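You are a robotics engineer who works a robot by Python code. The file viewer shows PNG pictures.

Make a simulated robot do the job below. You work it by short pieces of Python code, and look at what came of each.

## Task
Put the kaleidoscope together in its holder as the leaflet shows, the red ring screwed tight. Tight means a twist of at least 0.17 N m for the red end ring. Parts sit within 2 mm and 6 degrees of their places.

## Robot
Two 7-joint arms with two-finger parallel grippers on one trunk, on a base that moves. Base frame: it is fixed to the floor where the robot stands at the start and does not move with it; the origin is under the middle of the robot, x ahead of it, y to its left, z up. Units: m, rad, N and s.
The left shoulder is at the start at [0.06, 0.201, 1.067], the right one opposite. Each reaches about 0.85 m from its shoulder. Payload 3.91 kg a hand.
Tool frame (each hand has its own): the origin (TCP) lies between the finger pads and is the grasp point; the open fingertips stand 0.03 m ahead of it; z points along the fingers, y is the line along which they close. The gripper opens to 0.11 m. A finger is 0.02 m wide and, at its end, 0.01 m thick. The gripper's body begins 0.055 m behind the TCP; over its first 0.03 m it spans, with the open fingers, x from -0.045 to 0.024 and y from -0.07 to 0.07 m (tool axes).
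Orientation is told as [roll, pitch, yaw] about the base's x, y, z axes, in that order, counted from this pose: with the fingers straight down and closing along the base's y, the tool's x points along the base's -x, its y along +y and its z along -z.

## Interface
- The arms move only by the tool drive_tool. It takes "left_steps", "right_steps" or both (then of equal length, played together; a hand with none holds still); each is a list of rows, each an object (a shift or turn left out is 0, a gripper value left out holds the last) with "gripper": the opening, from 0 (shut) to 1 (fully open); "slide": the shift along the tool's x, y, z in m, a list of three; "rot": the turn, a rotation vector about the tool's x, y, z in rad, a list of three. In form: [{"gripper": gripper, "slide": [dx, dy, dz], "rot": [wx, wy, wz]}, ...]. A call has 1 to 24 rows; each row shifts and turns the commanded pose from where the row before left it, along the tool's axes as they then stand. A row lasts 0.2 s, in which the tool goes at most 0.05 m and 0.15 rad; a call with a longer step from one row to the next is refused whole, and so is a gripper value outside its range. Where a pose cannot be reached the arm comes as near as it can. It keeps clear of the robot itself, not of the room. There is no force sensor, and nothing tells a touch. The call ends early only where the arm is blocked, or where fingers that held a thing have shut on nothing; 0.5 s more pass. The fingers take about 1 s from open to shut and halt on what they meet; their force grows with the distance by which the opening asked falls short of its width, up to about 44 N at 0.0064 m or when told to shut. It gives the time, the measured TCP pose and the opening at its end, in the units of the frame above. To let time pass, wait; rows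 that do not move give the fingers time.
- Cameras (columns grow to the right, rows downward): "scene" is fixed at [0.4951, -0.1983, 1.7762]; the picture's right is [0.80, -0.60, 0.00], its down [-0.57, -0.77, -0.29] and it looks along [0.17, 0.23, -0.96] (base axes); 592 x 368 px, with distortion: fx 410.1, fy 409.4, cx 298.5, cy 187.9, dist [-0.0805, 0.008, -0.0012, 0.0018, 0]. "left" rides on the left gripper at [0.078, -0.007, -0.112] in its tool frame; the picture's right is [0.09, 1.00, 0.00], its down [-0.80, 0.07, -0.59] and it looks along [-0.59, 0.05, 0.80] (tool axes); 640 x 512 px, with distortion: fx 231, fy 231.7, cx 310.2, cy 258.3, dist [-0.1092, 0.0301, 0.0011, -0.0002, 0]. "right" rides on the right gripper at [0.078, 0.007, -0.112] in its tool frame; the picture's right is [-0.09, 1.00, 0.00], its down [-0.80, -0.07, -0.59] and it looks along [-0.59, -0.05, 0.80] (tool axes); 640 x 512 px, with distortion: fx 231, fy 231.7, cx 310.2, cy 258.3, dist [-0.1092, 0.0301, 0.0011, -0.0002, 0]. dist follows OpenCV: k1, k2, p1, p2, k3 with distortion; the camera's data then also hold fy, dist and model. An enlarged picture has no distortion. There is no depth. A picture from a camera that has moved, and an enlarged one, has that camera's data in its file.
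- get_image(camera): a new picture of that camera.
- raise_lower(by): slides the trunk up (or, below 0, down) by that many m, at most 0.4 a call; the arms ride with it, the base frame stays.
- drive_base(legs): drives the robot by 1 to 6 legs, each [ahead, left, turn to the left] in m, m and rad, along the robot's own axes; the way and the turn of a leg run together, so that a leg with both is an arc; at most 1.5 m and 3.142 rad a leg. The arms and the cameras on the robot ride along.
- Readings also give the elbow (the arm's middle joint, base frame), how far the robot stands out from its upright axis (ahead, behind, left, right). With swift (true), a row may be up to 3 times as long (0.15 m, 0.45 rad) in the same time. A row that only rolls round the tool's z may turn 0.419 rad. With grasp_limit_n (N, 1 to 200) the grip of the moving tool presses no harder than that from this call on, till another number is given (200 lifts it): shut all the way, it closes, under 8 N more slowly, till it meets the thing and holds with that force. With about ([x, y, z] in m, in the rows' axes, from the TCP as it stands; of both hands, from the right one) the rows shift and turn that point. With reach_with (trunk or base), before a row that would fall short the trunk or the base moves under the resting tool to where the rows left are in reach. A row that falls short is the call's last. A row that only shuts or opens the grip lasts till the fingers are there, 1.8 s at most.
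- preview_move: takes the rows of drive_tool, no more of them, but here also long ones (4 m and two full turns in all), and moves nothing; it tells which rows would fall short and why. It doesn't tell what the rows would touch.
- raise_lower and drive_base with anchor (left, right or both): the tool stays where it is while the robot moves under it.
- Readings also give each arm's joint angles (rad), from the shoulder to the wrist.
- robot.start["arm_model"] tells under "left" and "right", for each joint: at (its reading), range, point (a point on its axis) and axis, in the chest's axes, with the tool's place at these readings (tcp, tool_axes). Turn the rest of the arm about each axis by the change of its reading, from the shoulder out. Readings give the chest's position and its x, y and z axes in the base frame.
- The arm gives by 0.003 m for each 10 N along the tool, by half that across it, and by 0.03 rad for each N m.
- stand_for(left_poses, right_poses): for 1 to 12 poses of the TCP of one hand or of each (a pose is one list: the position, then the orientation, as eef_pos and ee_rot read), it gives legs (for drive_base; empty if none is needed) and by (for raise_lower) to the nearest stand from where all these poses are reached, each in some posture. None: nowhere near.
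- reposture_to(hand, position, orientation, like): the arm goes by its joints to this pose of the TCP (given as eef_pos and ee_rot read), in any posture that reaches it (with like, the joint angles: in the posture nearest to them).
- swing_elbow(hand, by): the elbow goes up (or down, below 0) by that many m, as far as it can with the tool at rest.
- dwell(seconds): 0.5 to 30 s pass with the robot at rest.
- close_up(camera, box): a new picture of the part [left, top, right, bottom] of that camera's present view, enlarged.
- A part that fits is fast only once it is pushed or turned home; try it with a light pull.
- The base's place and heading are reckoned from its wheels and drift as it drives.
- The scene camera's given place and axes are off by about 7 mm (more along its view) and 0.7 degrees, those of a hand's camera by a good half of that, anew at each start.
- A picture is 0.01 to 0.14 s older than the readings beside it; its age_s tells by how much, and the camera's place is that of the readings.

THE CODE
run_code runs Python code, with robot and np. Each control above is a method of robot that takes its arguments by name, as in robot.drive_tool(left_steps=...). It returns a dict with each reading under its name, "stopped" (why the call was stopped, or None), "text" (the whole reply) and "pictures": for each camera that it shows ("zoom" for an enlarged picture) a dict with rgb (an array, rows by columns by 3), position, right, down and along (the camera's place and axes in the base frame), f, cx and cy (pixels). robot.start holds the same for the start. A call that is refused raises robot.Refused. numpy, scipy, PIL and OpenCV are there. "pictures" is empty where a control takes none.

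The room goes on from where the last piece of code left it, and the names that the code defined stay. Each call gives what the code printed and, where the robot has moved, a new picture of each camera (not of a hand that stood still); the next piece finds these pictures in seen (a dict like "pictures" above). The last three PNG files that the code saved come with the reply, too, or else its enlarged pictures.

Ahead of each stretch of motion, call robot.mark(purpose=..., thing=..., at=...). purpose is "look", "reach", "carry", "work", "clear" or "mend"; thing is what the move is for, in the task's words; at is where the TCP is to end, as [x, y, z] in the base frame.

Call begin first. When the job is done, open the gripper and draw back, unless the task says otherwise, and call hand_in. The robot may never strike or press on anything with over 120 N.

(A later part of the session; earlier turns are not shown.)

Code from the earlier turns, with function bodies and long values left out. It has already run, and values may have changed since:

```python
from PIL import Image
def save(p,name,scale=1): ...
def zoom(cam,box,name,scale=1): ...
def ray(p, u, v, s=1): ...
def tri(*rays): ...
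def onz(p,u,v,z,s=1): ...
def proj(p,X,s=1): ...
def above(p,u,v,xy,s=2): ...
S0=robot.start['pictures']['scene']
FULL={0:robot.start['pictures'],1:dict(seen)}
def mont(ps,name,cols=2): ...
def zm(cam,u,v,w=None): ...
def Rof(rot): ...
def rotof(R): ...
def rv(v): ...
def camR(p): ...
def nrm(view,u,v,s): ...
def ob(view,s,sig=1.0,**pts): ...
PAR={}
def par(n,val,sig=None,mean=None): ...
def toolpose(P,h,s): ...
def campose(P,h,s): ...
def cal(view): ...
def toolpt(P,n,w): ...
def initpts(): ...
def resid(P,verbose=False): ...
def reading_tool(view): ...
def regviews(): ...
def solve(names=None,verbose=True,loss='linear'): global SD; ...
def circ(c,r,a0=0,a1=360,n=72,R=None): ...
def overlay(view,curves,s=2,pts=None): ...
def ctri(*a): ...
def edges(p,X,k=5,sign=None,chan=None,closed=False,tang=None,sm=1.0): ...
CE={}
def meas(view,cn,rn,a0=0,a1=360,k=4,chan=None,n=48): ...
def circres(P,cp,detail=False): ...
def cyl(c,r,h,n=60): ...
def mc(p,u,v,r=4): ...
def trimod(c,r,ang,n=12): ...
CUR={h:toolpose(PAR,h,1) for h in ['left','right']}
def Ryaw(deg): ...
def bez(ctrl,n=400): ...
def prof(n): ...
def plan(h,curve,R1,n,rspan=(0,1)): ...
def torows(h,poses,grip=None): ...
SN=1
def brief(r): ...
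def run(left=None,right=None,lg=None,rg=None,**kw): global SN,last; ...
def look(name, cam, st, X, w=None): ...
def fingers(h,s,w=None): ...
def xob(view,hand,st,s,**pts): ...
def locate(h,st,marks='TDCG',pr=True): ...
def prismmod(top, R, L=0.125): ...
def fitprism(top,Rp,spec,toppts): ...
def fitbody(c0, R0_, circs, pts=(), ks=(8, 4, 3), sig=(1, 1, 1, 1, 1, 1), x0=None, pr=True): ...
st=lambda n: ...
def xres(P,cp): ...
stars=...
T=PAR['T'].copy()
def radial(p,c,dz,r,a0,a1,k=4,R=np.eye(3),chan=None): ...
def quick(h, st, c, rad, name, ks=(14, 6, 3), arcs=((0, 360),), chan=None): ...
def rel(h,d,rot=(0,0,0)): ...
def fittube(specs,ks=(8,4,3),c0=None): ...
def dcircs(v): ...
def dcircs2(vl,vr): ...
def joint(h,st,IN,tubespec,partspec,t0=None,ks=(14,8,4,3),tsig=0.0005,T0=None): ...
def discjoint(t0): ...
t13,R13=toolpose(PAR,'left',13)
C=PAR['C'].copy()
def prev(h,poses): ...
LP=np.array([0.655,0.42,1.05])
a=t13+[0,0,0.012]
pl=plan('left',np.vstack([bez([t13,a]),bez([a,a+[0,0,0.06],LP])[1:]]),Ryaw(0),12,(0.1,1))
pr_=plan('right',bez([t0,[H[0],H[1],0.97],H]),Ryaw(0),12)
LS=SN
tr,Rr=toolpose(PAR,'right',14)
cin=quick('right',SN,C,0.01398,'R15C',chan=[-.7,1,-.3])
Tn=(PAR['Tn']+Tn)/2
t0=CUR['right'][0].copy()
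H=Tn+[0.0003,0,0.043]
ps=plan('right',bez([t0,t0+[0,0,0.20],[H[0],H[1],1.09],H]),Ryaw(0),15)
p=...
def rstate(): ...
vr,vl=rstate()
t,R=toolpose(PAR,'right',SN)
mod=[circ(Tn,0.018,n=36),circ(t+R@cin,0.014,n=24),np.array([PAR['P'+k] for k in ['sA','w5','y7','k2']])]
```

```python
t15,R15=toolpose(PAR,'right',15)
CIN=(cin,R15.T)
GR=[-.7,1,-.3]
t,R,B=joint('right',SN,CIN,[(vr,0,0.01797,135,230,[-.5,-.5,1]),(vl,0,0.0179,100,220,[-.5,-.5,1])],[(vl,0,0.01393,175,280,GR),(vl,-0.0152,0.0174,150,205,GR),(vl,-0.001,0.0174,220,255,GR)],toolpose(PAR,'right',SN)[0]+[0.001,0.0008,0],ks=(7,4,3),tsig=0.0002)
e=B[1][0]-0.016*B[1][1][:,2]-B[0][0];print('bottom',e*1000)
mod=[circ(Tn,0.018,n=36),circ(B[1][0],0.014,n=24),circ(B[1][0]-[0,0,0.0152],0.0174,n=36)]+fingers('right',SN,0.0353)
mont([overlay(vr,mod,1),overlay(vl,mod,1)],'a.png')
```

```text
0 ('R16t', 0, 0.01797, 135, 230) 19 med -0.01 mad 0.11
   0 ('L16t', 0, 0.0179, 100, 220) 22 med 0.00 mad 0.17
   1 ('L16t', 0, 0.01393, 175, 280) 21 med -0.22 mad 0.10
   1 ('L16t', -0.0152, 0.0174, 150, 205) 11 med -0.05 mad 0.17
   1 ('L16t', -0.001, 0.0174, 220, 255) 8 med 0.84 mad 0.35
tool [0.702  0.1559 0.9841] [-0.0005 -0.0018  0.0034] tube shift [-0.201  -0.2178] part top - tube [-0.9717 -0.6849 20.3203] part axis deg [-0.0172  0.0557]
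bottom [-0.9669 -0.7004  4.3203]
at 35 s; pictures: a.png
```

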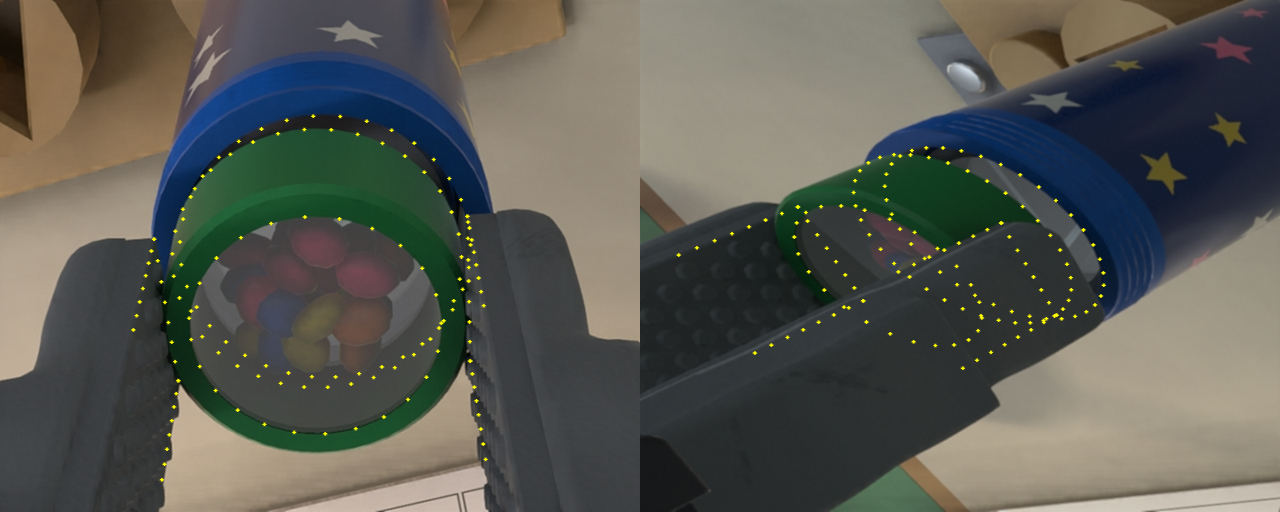

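```python
Tn=B[0][0].copy()
CUR['right']=(t,R)
r=run(right=[(t+[-e[0],-e[1],-0.0022],R)])
vr,vl=rstate()
t,R,B=joint('right',SN,CIN,[(vr,0,0.01797,135,230,[-.5,-.5,1]),(vl,0,0.0179,110,210,[-.5,-.5,1])],[(vl,0,0.01393,175,280,GR),(vl,-0.0152,0.0174,150,205,GR)],CUR['right'][0],ks=(7,4,3),tsig=0.0002)
e=B[1][0]-0.016*B[1][1][:,2]-B[0][0];print('bottom',e*1000)
mod=[circ(Tn,0.018,n=36),circ(B[1][0],0.014,n=24)]
mont([overlay(vr,mod,1),overlay(vl,mod,1)],'a.png')
```

```text
station 17
stopped: None t 36.0
left [0.6533, 0.4209, 1.0488] [-0.003, 0.001, 0.002] 0.0397 [0.197, 0.208, -0.232, 1.62, -0.291, 1.187, -0.323]
right [0.7026, 0.1564, 0.9805] [0.001, -0.002, 0.003] 0.0337 [-0.665, 1.047, 0.202, 1.155, -0.445, 1.243, 0.988]
chest [0.2492, 0.0001, 1.0656]
   0 ('R17t', 0, 0.01797, 135, 230) 19 med -0.07 mad 0.10
   0 ('L17t', 0, 0.0179, 110, 210) 20 med 0.13 mad 0.11
   1 ('L17t', 0, 0.01393, 175, 280) 21 med -0.02 mad 0.04
   1 ('L17t', -0.0152, 0.0174, 150, 205) 11 med -0.28 mad 0.31
tool [0.7028 0.1568 0.982 ] [ 0.0004 -0.0011  0.0024] tube shift [-0.0276 -0.1628] part top - tube [-0.088   0.3871 18.1847] part axis deg [0.0248 0.0097]
bottom [-0.0949  0.3844  2.1847]
at 36 s; pictures: scene, a.png
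```

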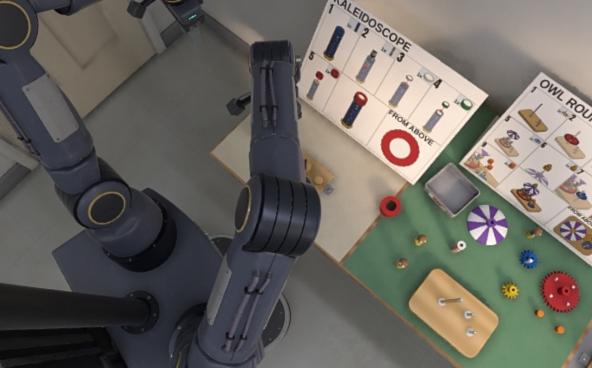

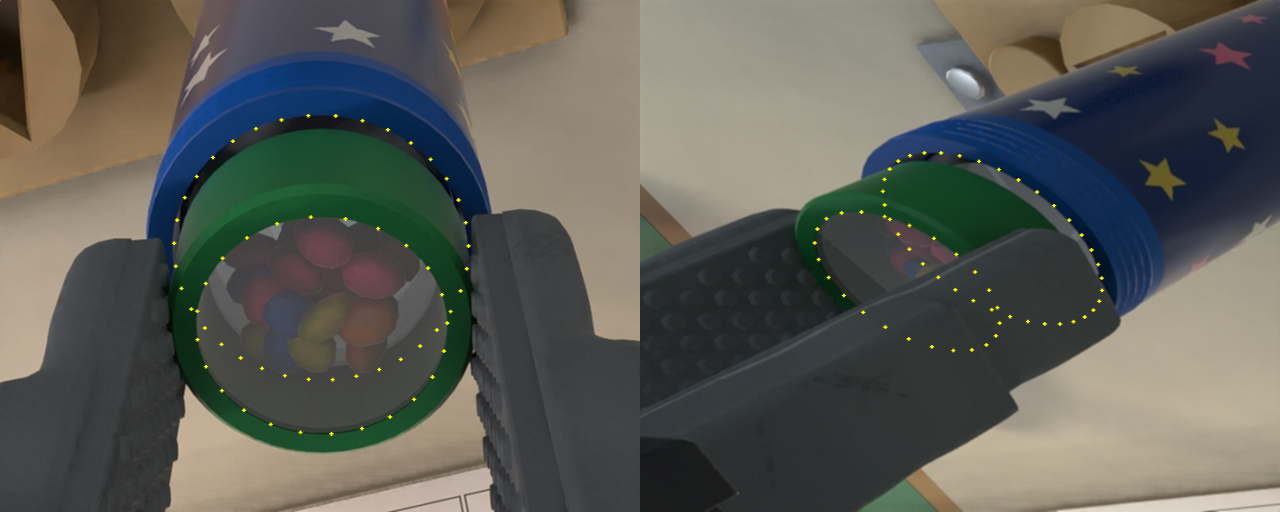

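```python
CUR['right']=(t,R)
d=np.array([-e[0],-e[1]*0.7,0])
r=run(right=[(t+d+[0,0,-z],R) for z in (0.0015,0.0037,0.006,0.0079)])
vr,vl=rstate()
t,R,B=joint('right',SN,CIN,[(vr,0,0.01797,135,230,[-.5,-.5,1]),(vl,0,0.0179,150,210,[-.5,-.5,1])],[(vl,0,0.01393,175,280,GR)],CUR['right'][0],ks=(6,4,3),tsig=0.0003)
mod=[circ(Tn,0.018,n=36),circ(B[1][0],0.014,n=24)]
mont([overlay(vr,mod,1),overlay(vl,mod,1)],'a.png')
```

```text
station 18
stopped: None t 36.9
left [0.6533, 0.4208, 1.0488] [-0.003, 0.001, 0.002] 0.0397 [0.197, 0.208, -0.232, 1.62, -0.291, 1.187, -0.323]
right [0.7009, 0.1565, 0.9754] [0.001, -0.002, 0.003] 0.0337 [-0.661, 1.052, 0.199, 1.168, -0.449, 1.223, 0.991]
chest [0.2492, 0.0, 1.0656]
   0 ('R18t', 0, 0.01797, 135, 230) 19 med -0.01 mad 0.10
   0 ('L18t', 0, 0.0179, 150, 210) 12 med 0.06 mad 0.19
   1 ('L18t', 0, 0.01393, 175, 280) 21 med 0.01 mad 0.07
tool [0.7027 0.1562 0.9742] [ 0.0002 -0.0022  0.0028] tube shift [ 0.0581 -0.2977] part top - tube [-0.2685 -0.1285 10.4626] part axis deg [-0.0358  0.0205]
at 37 s; pictures: scene, right, a.png
```

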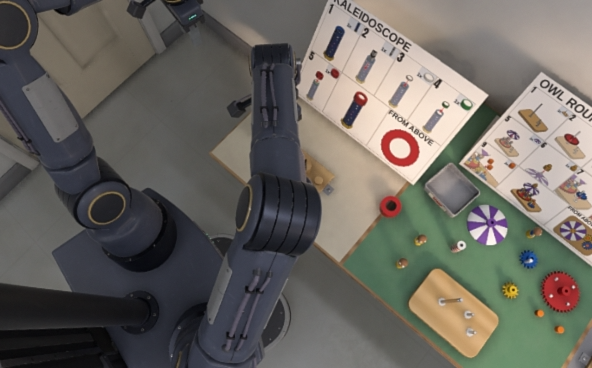

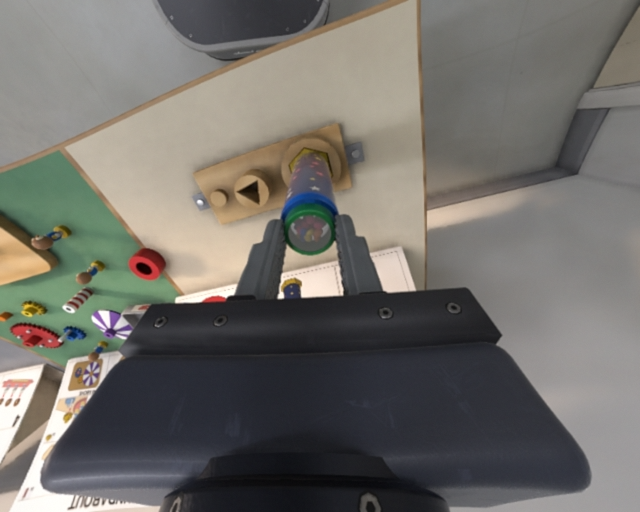

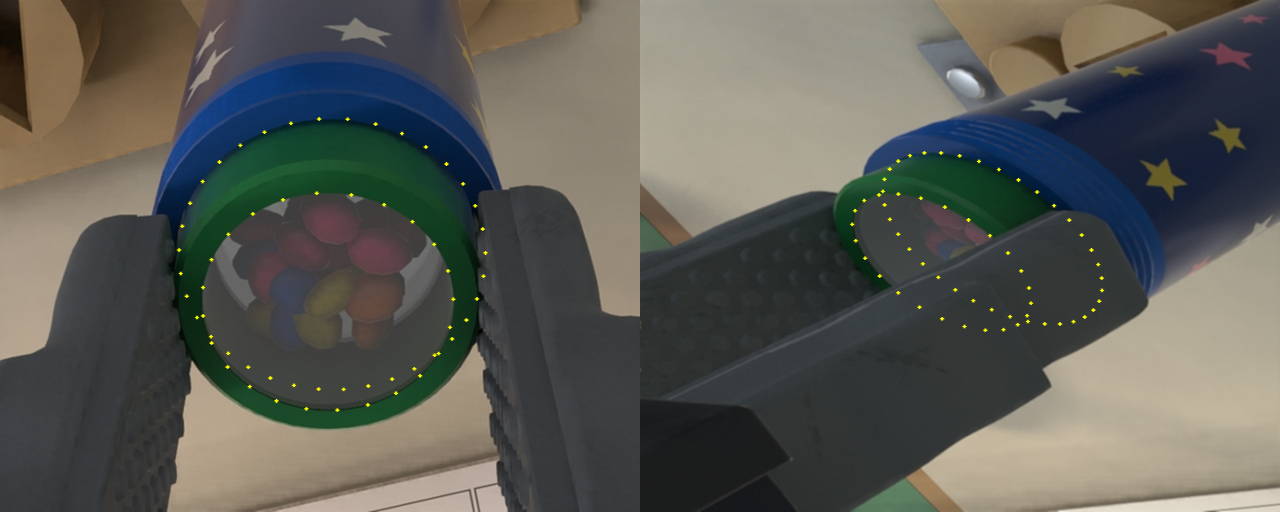

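```python
S=cal('S14');S0c=dict(S0);S0c.update({k:S[k] for k in ['position','right','down','along']})
print('bin',onz(S0c,424,186,0.81),onz(S0c,452,217,0.81),'owl',onz(S0c,424,239,0.83),'leaf corner',onz(S0c,413,185,0.78))
CUR['right']=(t,R);G=PAR['G'].copy()
H=G+[0,0,0.038];a=t+[0,0,0.015]
ps=plan('right',np.vstack([bez([t,a]),bez([a,a+[0,0,0.08],[H[0],H[1],1.0],H])[1:]]),Ryaw(70),16,(0.06,0.95))
for p,_ in ps[:7]: print(p-Tn)
ps=[(t,R)]+ps
txt=prev('right',ps);print(txt)
if 'every row' in txt:
    robot.mark(purpose='clear',thing='green bead cell',at=[float(x) for x in t])
    r=run(right=ps[:1],rg=0.41)
    robot.mark(purpose='reach',thing='red end ring',at=[float(x) for x in G+[0,0,0.015]])
    r=run(right=ps[1:],rg=0.61)
    tr,Rr=locate('right',SN,'G')
    look('L20t','left',LS,Tn,100);look('S20','scene',0,T,70)
    c,Rc,x=fitbody(Tn+[0,0,0.010],np.eye(3),[('L20t',0,0.01393,0,360,GR),('S20',0,0.01393,0,360,GR)],ks=(5,3,3),sig=(1,1,1,1,1,1e-6));print('cell',(c-Tn)*1000,np.degrees(x[3:]))
    mod=[circ(Tn,0.021,n=36),circ(c,0.014,n=24),circ(G,0.0139,n=24),circ(G,0.0256,n=36)]
    mont([overlay(v,mod,1) for v in ['L20t','S20','R%dG'%SN]],'a.png')
```

```text
bin [ 0.9289 -0.1421  0.81  ] [ 0.9312 -0.244   0.81  ] owl [ 0.8317 -0.2421  0.83  ] leaf corner [ 0.9211 -0.121   0.78  ]
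[ 0.0003 -0.0004  0.0382]
[ 0.0005 -0.0008  0.0526]
[ 0.0059 -0.0128  0.071 ]
[ 0.0185 -0.0409  0.0803]
[ 0.0332 -0.0736  0.0804]
[ 0.0477 -0.106   0.0749]
[ 0.0619 -0.1377  0.0656]
every row is in reach
station 19
stopped: None t 37.7
left [0.6533, 0.4209, 1.0488] [-0.003, 0.001, 0.002] 0.0397 [0.197, 0.208, -0.232, 1.62, -0.291, 1.187, -0.323]
right [0.7021, 0.1566, 0.9733] [-0.001, -0.001, 0.003] 0.0457 [-0.661, 1.056, 0.199, 1.164, -0.449, 1.223, 0.991]
chest [0.2491, 0.0001, 1.0656]
station 20
stopped: None t 41.4
left [0.6533, 0.4204, 1.049] [-0.003, 0.001, 0.002] 0.0397 [0.197, 0.206, -0.234, 1.62, -0.291, 1.187, -0.325]
right [0.8304, -0.1308, 0.8408] [0.001, 0.001, 1.224] 0.0674 [0.065, 1.082, 0.33, 1.255, -0.77, 1.025, -0.649]
chest [0.2502, -0.0001, 1.0659]
  G 47 med|e| 0.13;
 right 20 true [ 0.8316 -0.1294  0.8398] [0.0015 0.0008 1.2242] aim [ 0.8312 -0.1305  0.8415] [0.     0.     1.2217] err mm [ 0.3243  1.1141 -1.755 ]
   ('L20t', 0, 0.01393, 0, 360) 60 med -0.04 mad 0.11
   ('S20', 0, 0.01393, 0, 360) 60 med -0.17 mad 0.16
cell [-0.2244  0.4421 10.1363] [0.1411 0.1514 0.    ]
at 41 s; pictures: scene, right, a.png
```

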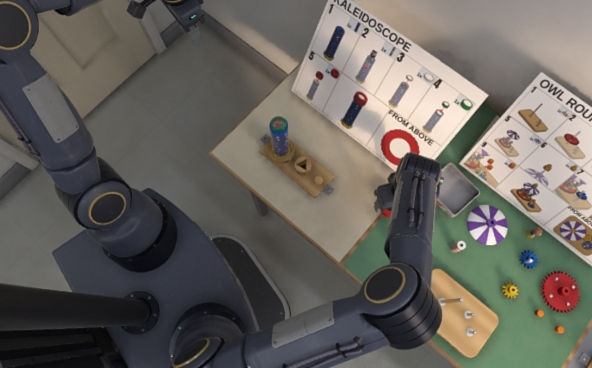

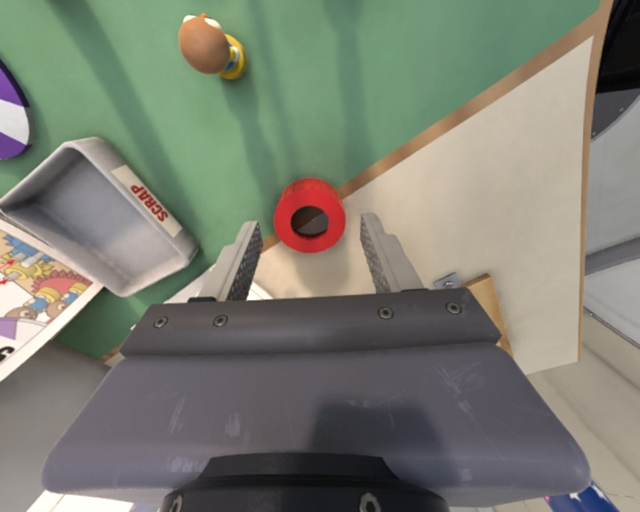

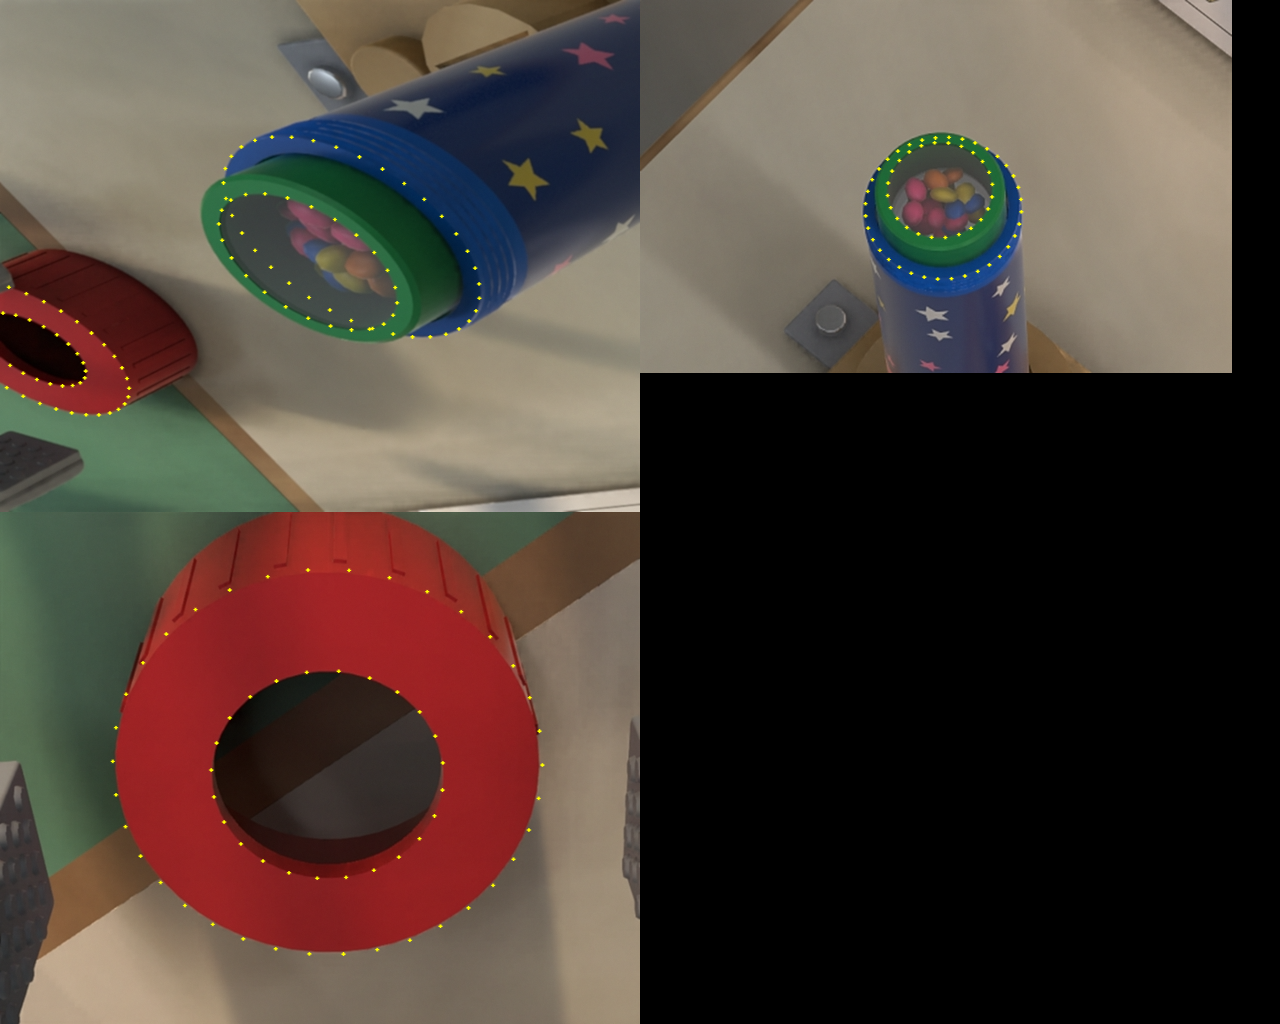

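```python
del CE[('R20G','G','Gi')]
par('Gq',0.01398,3e-5)
RD=[1,-.7,-.3]
for k in (5,3):
    meas('R20G','G','Gq',k=k);meas('R20G','G','Go',-10,150,k=k,chan=RD);solve(['n_right_20'],False)
tr,Rr=toolpose(PAR,'right',20);print(tr,rotof(Rr),Rr.T@(G-tr)*1000)
p=cal('R20G');print('Gi',radial(p,G,0,0.014,0,350),'Go',radial(p,G,0,0.0256,-10,150))
for u,v in [(328,351.5),(328,327)]:
    print([ (dz,round(float(np.hypot(*(onz(p,u,v,G[2]-dz/1000)-G)[:2])*1000),2)) for dz in (2,3,4,22,23,24)])
CUR['right']=(tr,Rr)
ps=plan('right',bez([tr,G+[0,0,0.0145]]),Ryaw(70),4);ps+=[ps[-1]]
r=run(right=ps,rg=[0.61,0.58,0.56,0.56,0.56])
gin=quick('right',SN,G,0.01398,'R21G');print(gin*1000)
```

```text
[ 0.8311 -0.1303  0.8417] [0.0014 0.0006 1.2242] [ 0.0863 -0.2314 38.1933]
Gi (np.float64(13.98), np.float64(0.03)) Go (np.float64(25.53), np.float64(0.02))
[(2, 13.11), (3, 13.73), (4, 14.34), (22, 25.36), (23, 25.97), (24, 26.59)]
[(2, 9.49), (3, 10.08), (4, 10.67), (22, 21.25), (23, 21.84), (24, 22.43)]
station 21
stopped: None t 42.5
left [0.6533, 0.4204, 1.0489] [-0.003, 0.001, 0.002] 0.0397 [0.197, 0.206, -0.234, 1.62, -0.291, 1.187, -0.325]
right [0.8322, -0.1301, 0.8162] [0.003, 0.0, 1.225] 0.0614 [0.068, 1.129, 0.312, 1.241, -0.784, 0.988, -0.646]
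chest [0.2502, -0.0001, 1.0659]
   ('R21G', 0, 0.01398, 0, 360) 60 med 0.03 mad 0.10
[ 1.0863 -0.0231 13.7427]
at 43 s; pictures: scene, right, 230_zoom.png
```

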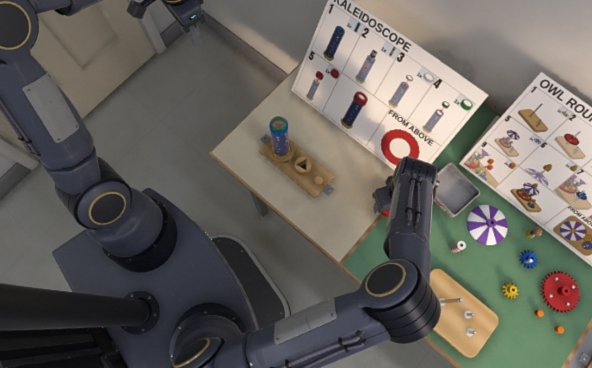

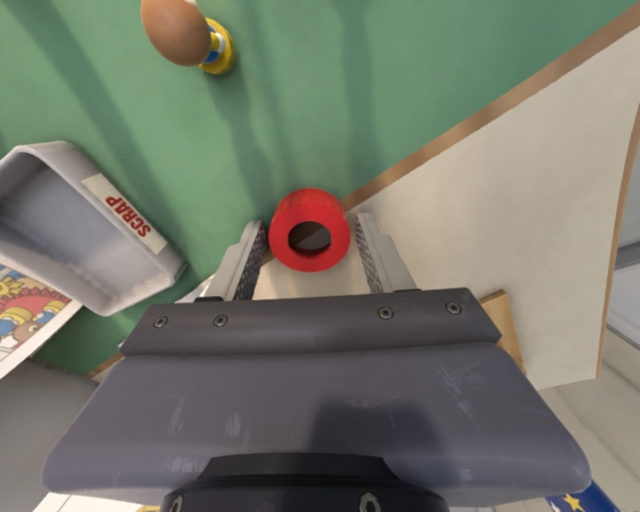

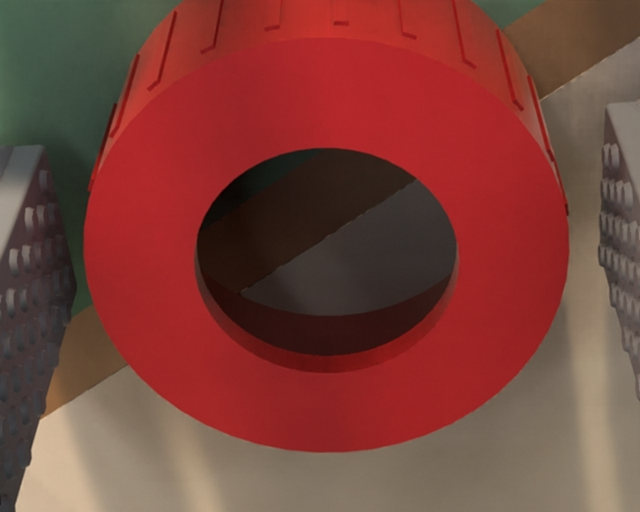

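```python
p1=rel('right',[0.001,0,0])
r=run(right=[p1,p1,p1],rg=[0.56,0.56,0],grasp_limit_n=12)
gin=quick('right',SN,G,0.01398,'R22G');print(gin*1000)
t22,R22=toolpose(PAR,'right',SN)
t0=CUR['right'][0].copy();H=Tn+[0,0,0.0137+0.024+0.010+0.005]
def yawplan(h,curve,y0,y1,n,rspan=(0,1)):
    ps=plan(h,curve,CUR[h][1],n);pa=prof(n)
    v=np.minimum(1,np.minimum(np.arange(n)+0.2,np.arange(n)[::-1]+0.3)/2.0);ra=np.cumsum(v)/v.sum()
    return [(p,Ryaw(y0+(y1-y0)*a)) for (p,_),a in zip(ps,ra)]
ps=yawplan('right',bez([t0,t0+[-0.005,0,0.22],[H[0],H[1],1.10],H]),70,212,20)
print(prev('right',ps))
ps2=[(H-[0,0,0.02],Ryaw(y)) for y in (212,130,50,-30,-100)]
print(prev('right',ps[3::4]+ps2))
for p,Rq in ps: print(p,p+Rq@[0.11,0,-0.11])
print('leaflet top corners',tri(ray(S0c,488,94),ray(FULL[1]['right'],372,372)) if False else None)
print('leaflet TL',tri(ray(FULL[1]['right'],628,365),ray(S0c,331,-5)))
```

```text
station 22
stopped: None t 44.2
left [0.6532, 0.4204, 1.049] [-0.003, 0.001, 0.002] 0.0397 [0.197, 0.208, -0.234, 1.62, -0.291, 1.187, -0.325]
right [0.8313, -0.1311, 0.8172] [0.001, -0.004, 1.225] 0.05 [0.073, 1.124, 0.312, 1.25, -0.784, 0.979, -0.648]
chest [0.2501, -0.0001, 1.0659]
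   ('R22G', 0, 0.01398, 0, 360) 59 med 0.00 mad 0.08
[-0.6466  0.015  14.4259]
every row is in reach
every row is in reach
[ 0.8308 -0.1314  0.8217] [ 0.7947 -0.2353  0.9317]
[ 0.8304 -0.131   0.8317] [ 0.8032 -0.2376  0.9417]
[ 0.8295 -0.1296  0.8477] [ 0.8176 -0.2389  0.9577]
[ 0.8273 -0.1258  0.8696] [ 0.831  -0.2357  0.9796]
[ 0.8233 -0.1177  0.8967] [ 0.8425 -0.2261  1.0067]
[ 0.8173 -0.1052  0.9244] [ 0.8516 -0.2097  1.0344]
[ 0.8099 -0.089   0.9498] [ 0.8585 -0.1876  1.0598]
[ 0.8012 -0.0697  0.9725] [ 0.8633 -0.1605  1.0825]
[ 0.7915 -0.048   0.9924] [ 0.8657 -0.1291  1.1024]
[ 0.7809 -0.0242  1.0093] [ 0.8659 -0.094   1.1193]
[0.7698 0.0012 1.0232] [ 0.8638 -0.0559  1.1332]
[0.7581 0.0279 1.034 ] [ 0.8592 -0.0154  1.144 ]
[0.7461 0.0555 1.0413] [0.8523 0.027  1.1513]
[0.7338 0.0838 1.0445] [0.843  0.0705 1.1545]
[0.7215 0.1122 1.0421] [0.8315 0.1144 1.1521]
[0.7114 0.1357 1.0328] [0.8199 0.1534 1.1428]
[0.7053 0.1499 1.0188] [0.8102 0.1828 1.1288]
[0.7029 0.1554 1.0052] [0.8022 0.2028 1.1152]
[0.7024 0.1565 0.9966] [0.7969 0.2128 1.1066]
[0.7024 0.1566 0.9941] [0.7957 0.2149 1.1041]
leaflet top corners None
leaflet TL (array([0.9554, 0.2939, 1.0604]), [0.004256740265819698, 0.004256740265819795])
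at 44 s; pictures: scene, right, 234_zoom.png
```

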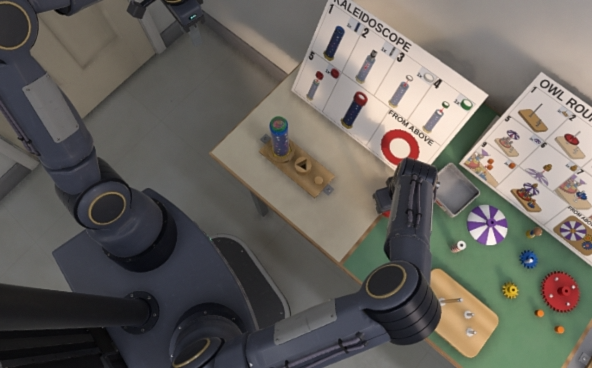

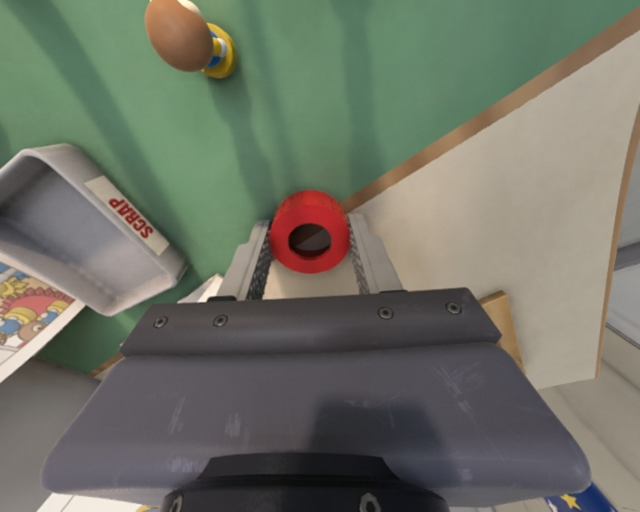

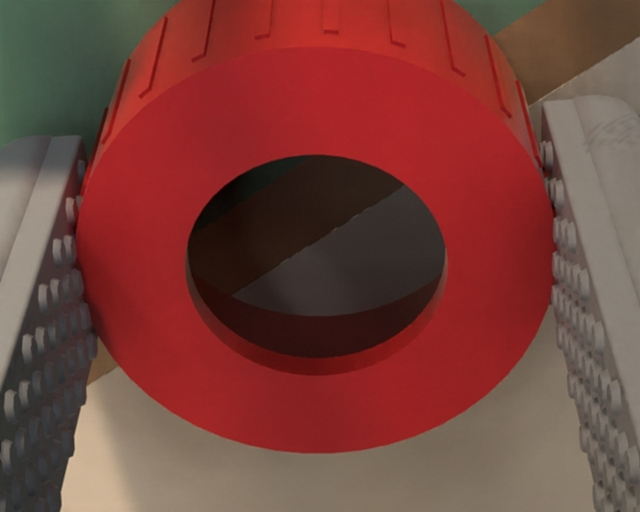

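```python
robot.mark(purpose='carry',thing='red end ring',at=[float(x) for x in Tn+[0,0,0.033]])
r=run(right=ps)
vr,vl=rstate()
look(vr,'right',SN,Tn,150)
look('R%dh'%SN,'right',SN,Tn-[0,0,0.14],150)
t,R=toolpose(PAR,'right',SN)
GIN=(gin,R22.T)
mod=[circ(Tn,0.021,n=36),circ(t+R@gin,0.014,n=24),circ(t+R@gin-[0,0,0.024],0.0255,n=48),circ(c,0.014,n=24),np.array([PAR['P'+k] for k in ['sA','sB','k1','k2','k3','h3','h4']])]
Image.fromarray(overlay(vr,mod)).save('a.png');Image.fromarray(overlay(vl,mod)).save('b.png');Image.fromarray(overlay('R%dh'%SN,mod)).save('c.png')
```

```text
station 23
stopped: None t 48.7
left [0.6532, 0.4209, 1.0488] [-0.003, 0.001, 0.002] 0.0397 [0.197, 0.208, -0.234, 1.621, -0.291, 1.185, -0.323]
right [0.7018, 0.1583, 0.9929] [0.001, 0.002, -2.584] 0.0502 [-0.386, 1.18, 0.826, 1.141, -0.967, 1.473, -2.463]
chest [0.251, 0.0005, 1.0659]
at 49 s; pictures: scene, right, a.png, b.png, c.png
```

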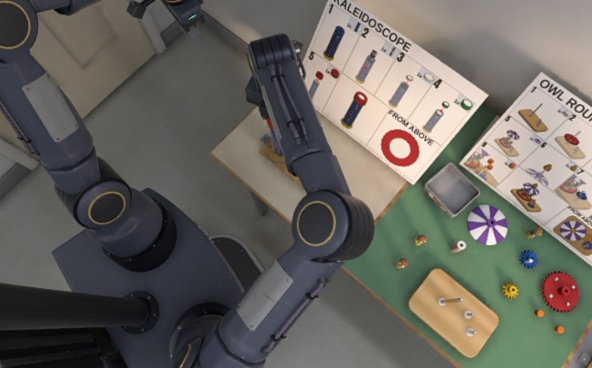

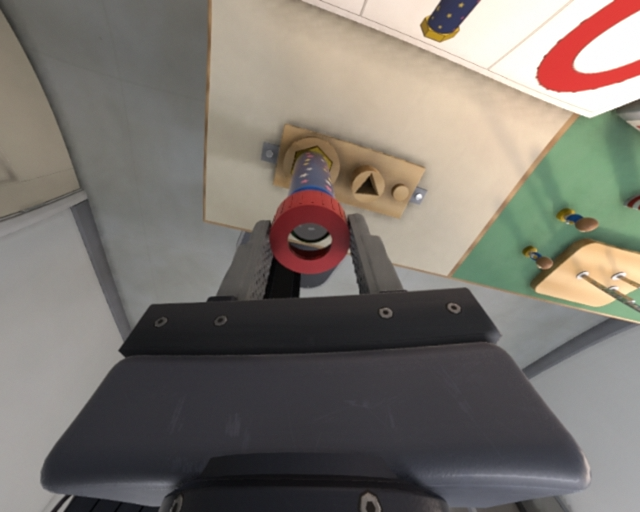

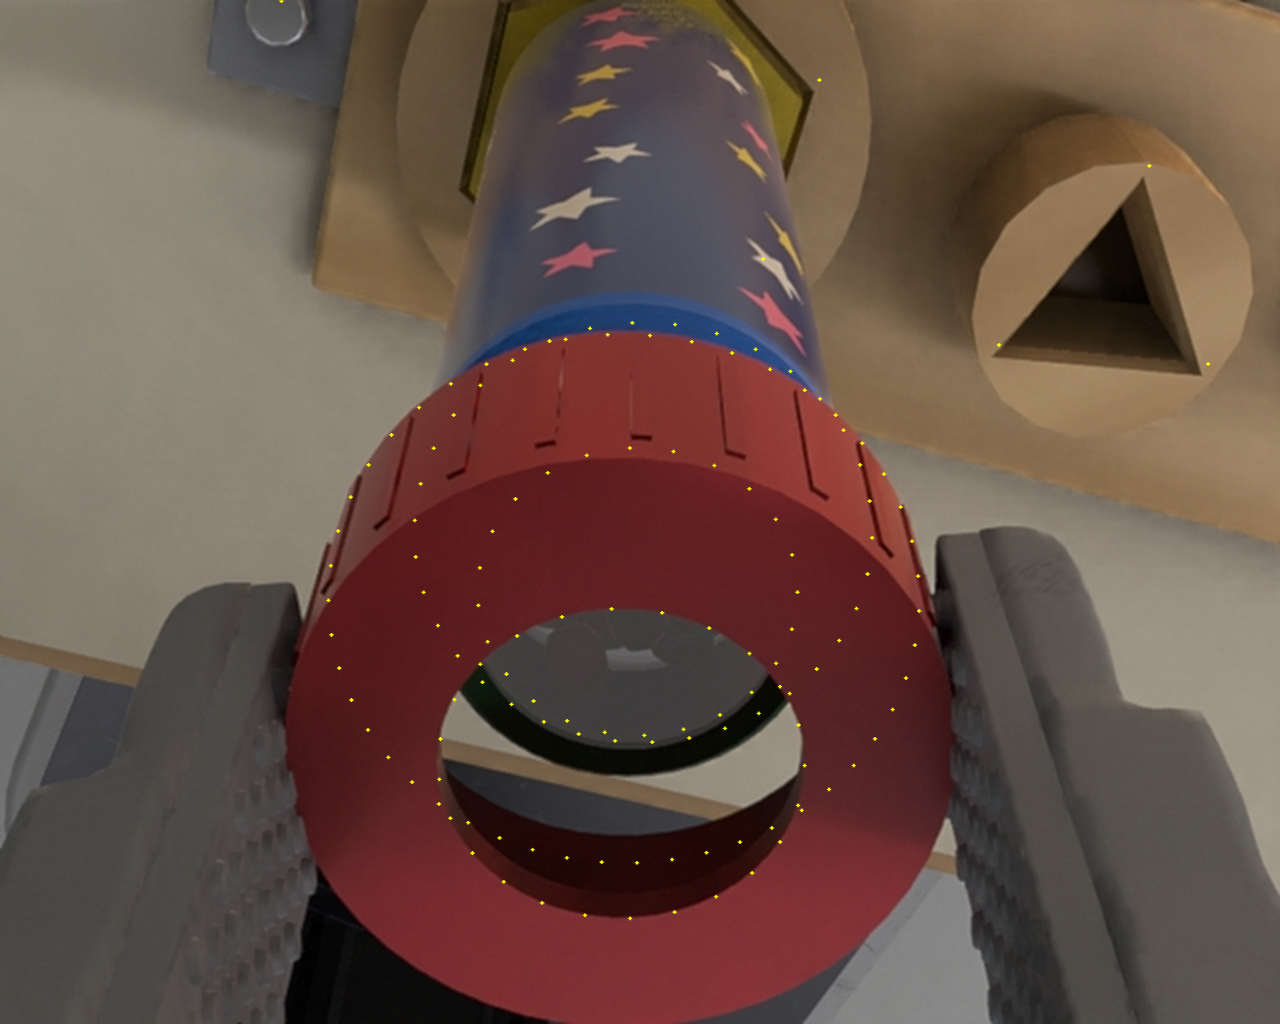

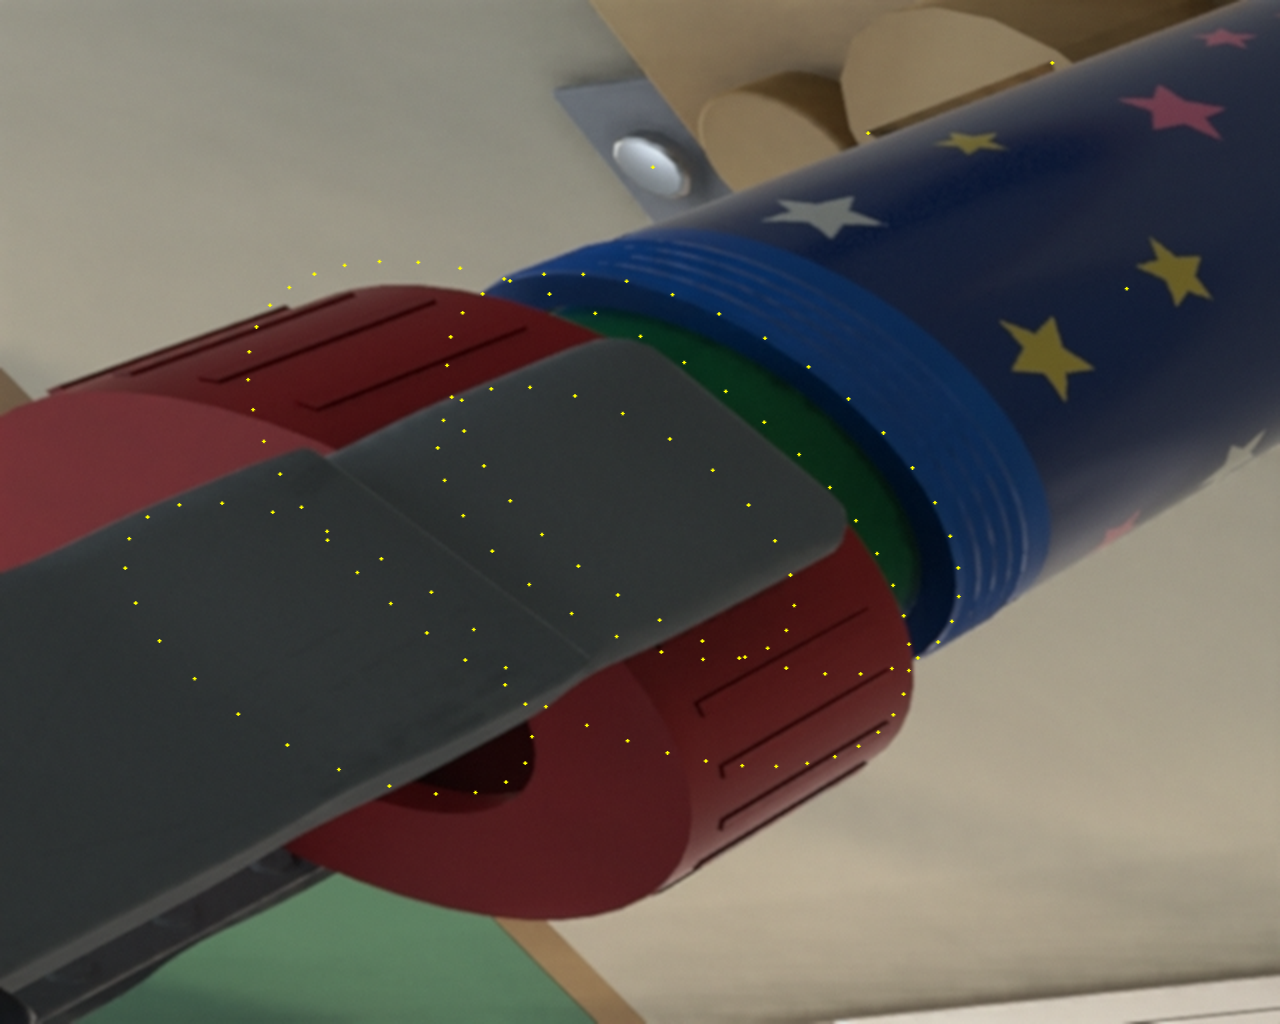

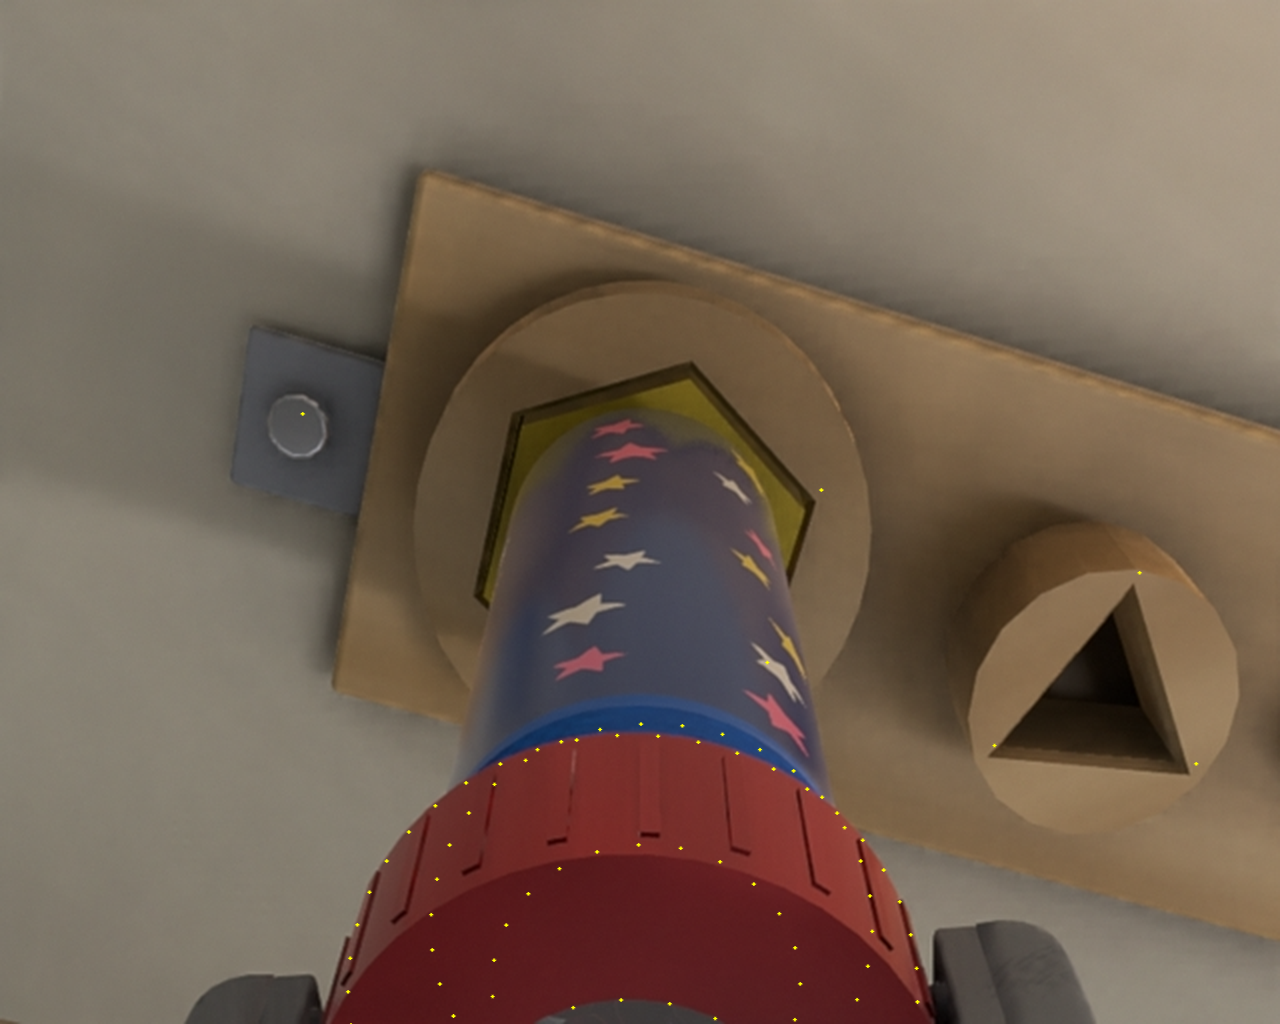

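```python
def segs():
    m1,m3=PAR['Pm1'],PAR['Pm3'];u=(m3-m1)/np.linalg.norm(m3-m1);n=np.array([u[1],-u[0],0])
    k=[PAR['Pk%d'%i] for i in (1,2,3)];kc=np.mean(k,0);kv=trimod(kc,0.019,22.4,1)
    hc=(PAR['Ph1']+PAR['Ph4'])/2;hv=[PAR['Ph%d'%i] for i in (1,2,3,4)]+[2*hc-PAR['Ph2'],2*hc-PAR['Ph3']]
    return {'m1':(m1,[(m1+.004*u,m1+.05*u),(m1+.004*n,m1+.05*n)]),'m3':(m3,[(m3-.004*u,m3-.05*u),(m3+.004*n,m3+.05*n)]),
            'k':(kc,[(kv[i]*.85+kv[(i+1)%3]*.15,kv[i]*.15+kv[(i+1)%3]*.85) for i in range(3)])}
ob('R23h',2,sB=(297,426),h4=(816,503),k3=(1135,585),k2=(987,756),k1=(1190,774))
solve(['n_right_23'],False)
look('R23m1','right',23,PAR['Pm1']);look('R23m3','right',23,PAR['Pm3']);look('R23sA','right',23,PAR['PsA']);look('S23','scene',0,Tn,70)
t,R=toolpose(PAR,'right',23);print(t,rotof(R),(t+R@gin-Tn)*1000)
lm=np.array([PAR['P'+k] for k in ['sA','sB','m1','m2','m3']])
mont([overlay(v,[lm,circ(t+R@gin,0.0255,n=36)],1) for v in ['R23m1','R23m3','R23sA','S23']],'a.png')
cr,Rr_,x=fitbody(t+R@gin,np.eye(3),[('R23t',0,0.01398,0,360,RD),('R23t',0,0.02553,-20,85,None),('L23t',0,0.02553,-60,30,RD),('L23t',0,0.02553,50,80,None),('L23t',0,0.02553,170,200,None),('L23t',-0.0245,0.02553,50,90,RD),('L23t',-0.0245,0.02553,165,200,RD),('R23t',-0.0245,0.02553,0,65,RD)],ks=(8,4,3),sig=(1,1,1,1,1,1e-6))
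Tm=fittube([('L23t',0,0.021,70,180,None),('R23t',-0.0105,0.0222,0,60,[-.5,-.5,1])],ks=(4,3),c0=Tn)
print('ring',(cr-Tn)*1000,np.degrees(x[3:]),'in tool',R.T@(cr-t)*1000,'tube',(Tm-Tn)*1000)
```

```text
[0.7032 0.1582 0.9924] [ 0.0007  0.0012 -2.5839] [ 0.2317  1.2349 36.5421]
   ('R23t', 0, 0.01398, 0, 360) 60 med -0.20 mad 0.36
   ('R23t', 0, 0.02553, -20, 85) 17 med -0.22 mad 0.13
   ('L23t', 0, 0.02553, -60, 30) 10 med 0.22 mad 0.83
   ('L23t', 0, 0.02553, 50, 80) 2 med 2.18 mad 0.32
   ('L23t', 0, 0.02553, 170, 200) 8 med -1.00 mad 1.02
   ('L23t', -0.0245, 0.02553, 165, 200) 6 med -1.39 mad 1.25
   ('R23t', -0.0245, 0.02553, 0, 65) 10 med -0.72 mad 0.32
   ('L23t', 0, 0.021, 70, 180) 18 med 0.03 mad 0.07
   ('R23t', -0.0105, 0.0222, 0, 60) 10 med -0.15 mad 0.35
ring [ 0.4954  1.3872 37.0559] [-0.4179 -0.5194  0.    ] in tool [-0.3417  0.0256 13.9125] tube [-0.3568  0.4359  0.8065]
at 49 s; pictures: a.png
```

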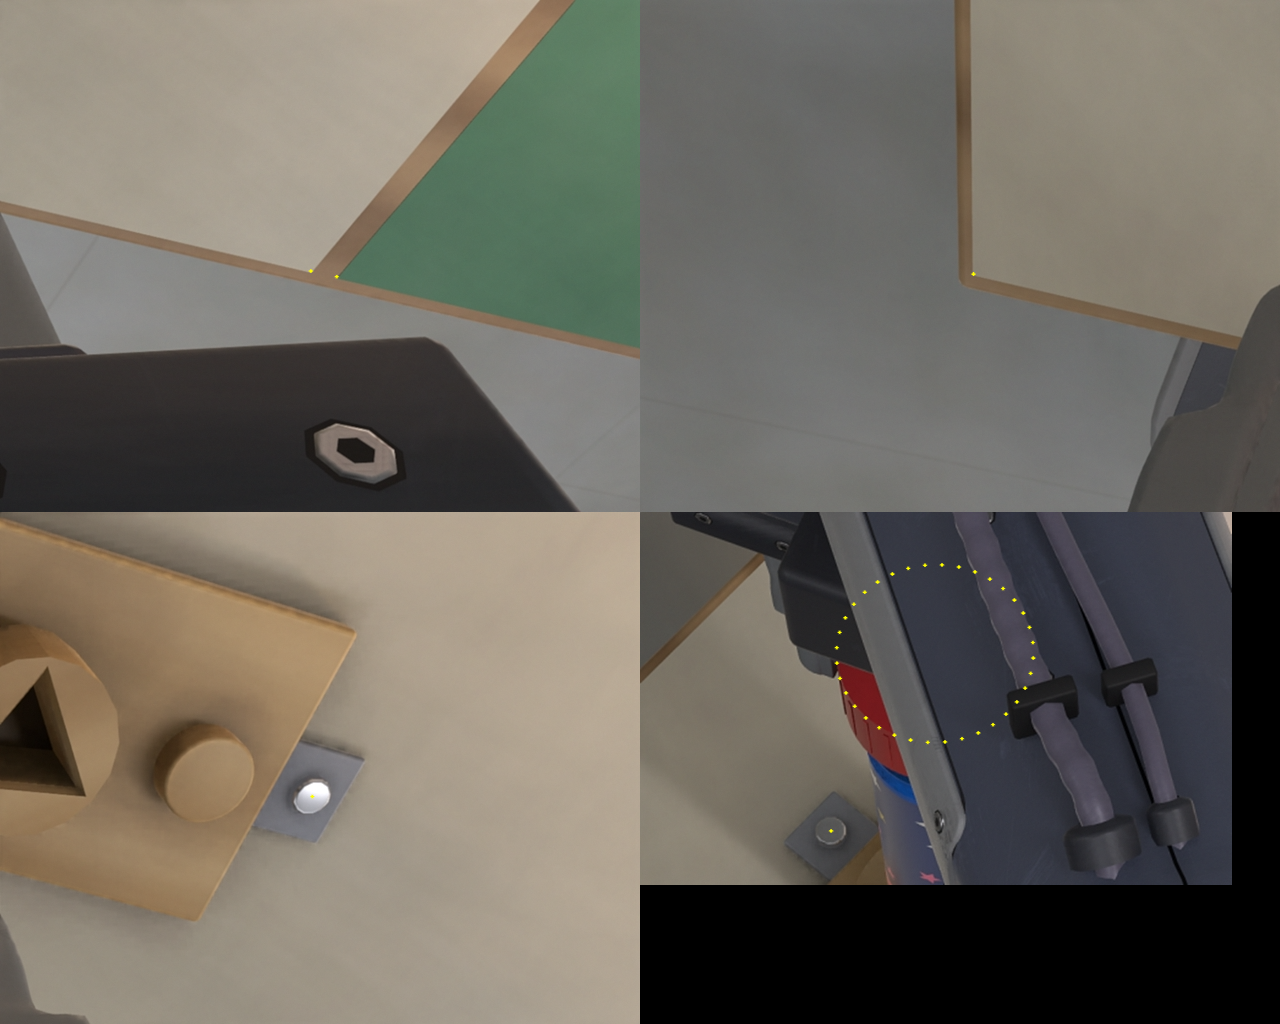

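```python
ob('R23m1',1,m1=(313,271.5),m2=(339,277));ob('R23m3',1,m3=(333,275.5));ob('R23sA',1,sA=(313,285.5))
solve(['n_right_23'],True)
t,R=toolpose(PAR,'right',23);print(t,rotof(R),(t+R@gin-Tn)*1000)
def ringL(v): return [(v,0,0.02553,-40,15,RD),(v,0,0.02553,40,70,None),(v,0,0.02553,165,195,None),(v,-0.0243,0.02553,45,85,RD),(v,-0.0243,0.02553,165,200,RD)]
cr,Rr_,x=fitbody(t+R@gin,np.eye(3),[('R23t',0,0.01398,0,360,None),('R23t',0,0.02553,-20,85,None),('R23t',-0.0243,0.02553,0,65,RD)]+ringL('L23t'),ks=(10,6,3),sig=(1,1,1,1,1,1e-6))
print('ring',(cr-Tn)*1000,np.degrees(x[3:]),'in tool',R.T@(cr-t)*1000)
mod=[circ(cr,0.02553,R=Rr_),circ(cr-0.0243*Rr_[:,2],0.02553,R=Rr_),circ(Tn,0.021,n=36)]
Image.fromarray(overlay('L23t',mod)).save('a.png')
Image.fromarray(overlay('R23t',mod[:2]+[circ(Tn-[0,0,0.0105],0.0222),circ(c,0.014,n=36)])).save('b.png')
```

```text
Sc m3 [ 0.7899 -3.0532]
R14m m2 [-0.3154  1.6898]
chi2 460.5614692389211 2487
[0.7031 0.158  0.9919] [ 0.      0.002  -2.5851] [ 0.1604  1.03   36.0193]
   ('R23t', 0, 0.01398, 0, 360) 58 med -0.39 mad 0.51
   ('R23t', 0, 0.02553, -20, 85) 17 med -0.52 mad 0.12
   ('R23t', -0.0243, 0.02553, 0, 65) 10 med -0.72 mad 0.45
   ('L23t', 0, 0.02553, -40, 15) 8 med 0.03 mad 0.79
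   ('L23t', 0, 0.02553, 40, 70) 4 med 1.86 mad 0.75
   ('L23t', 0, 0.02553, 165, 195) 7 med -1.45 mad 0.73
   ('L23t', -0.0243, 0.02553, 165, 200) 8 med -1.31 mad 0.84
ring [ 0.6246  1.2439 36.9061] [-0.4837 -0.6169 -0.    ] in tool [-0.1378  0.0786 13.5401]
at 49 s; pictures: a.png, b.png
```

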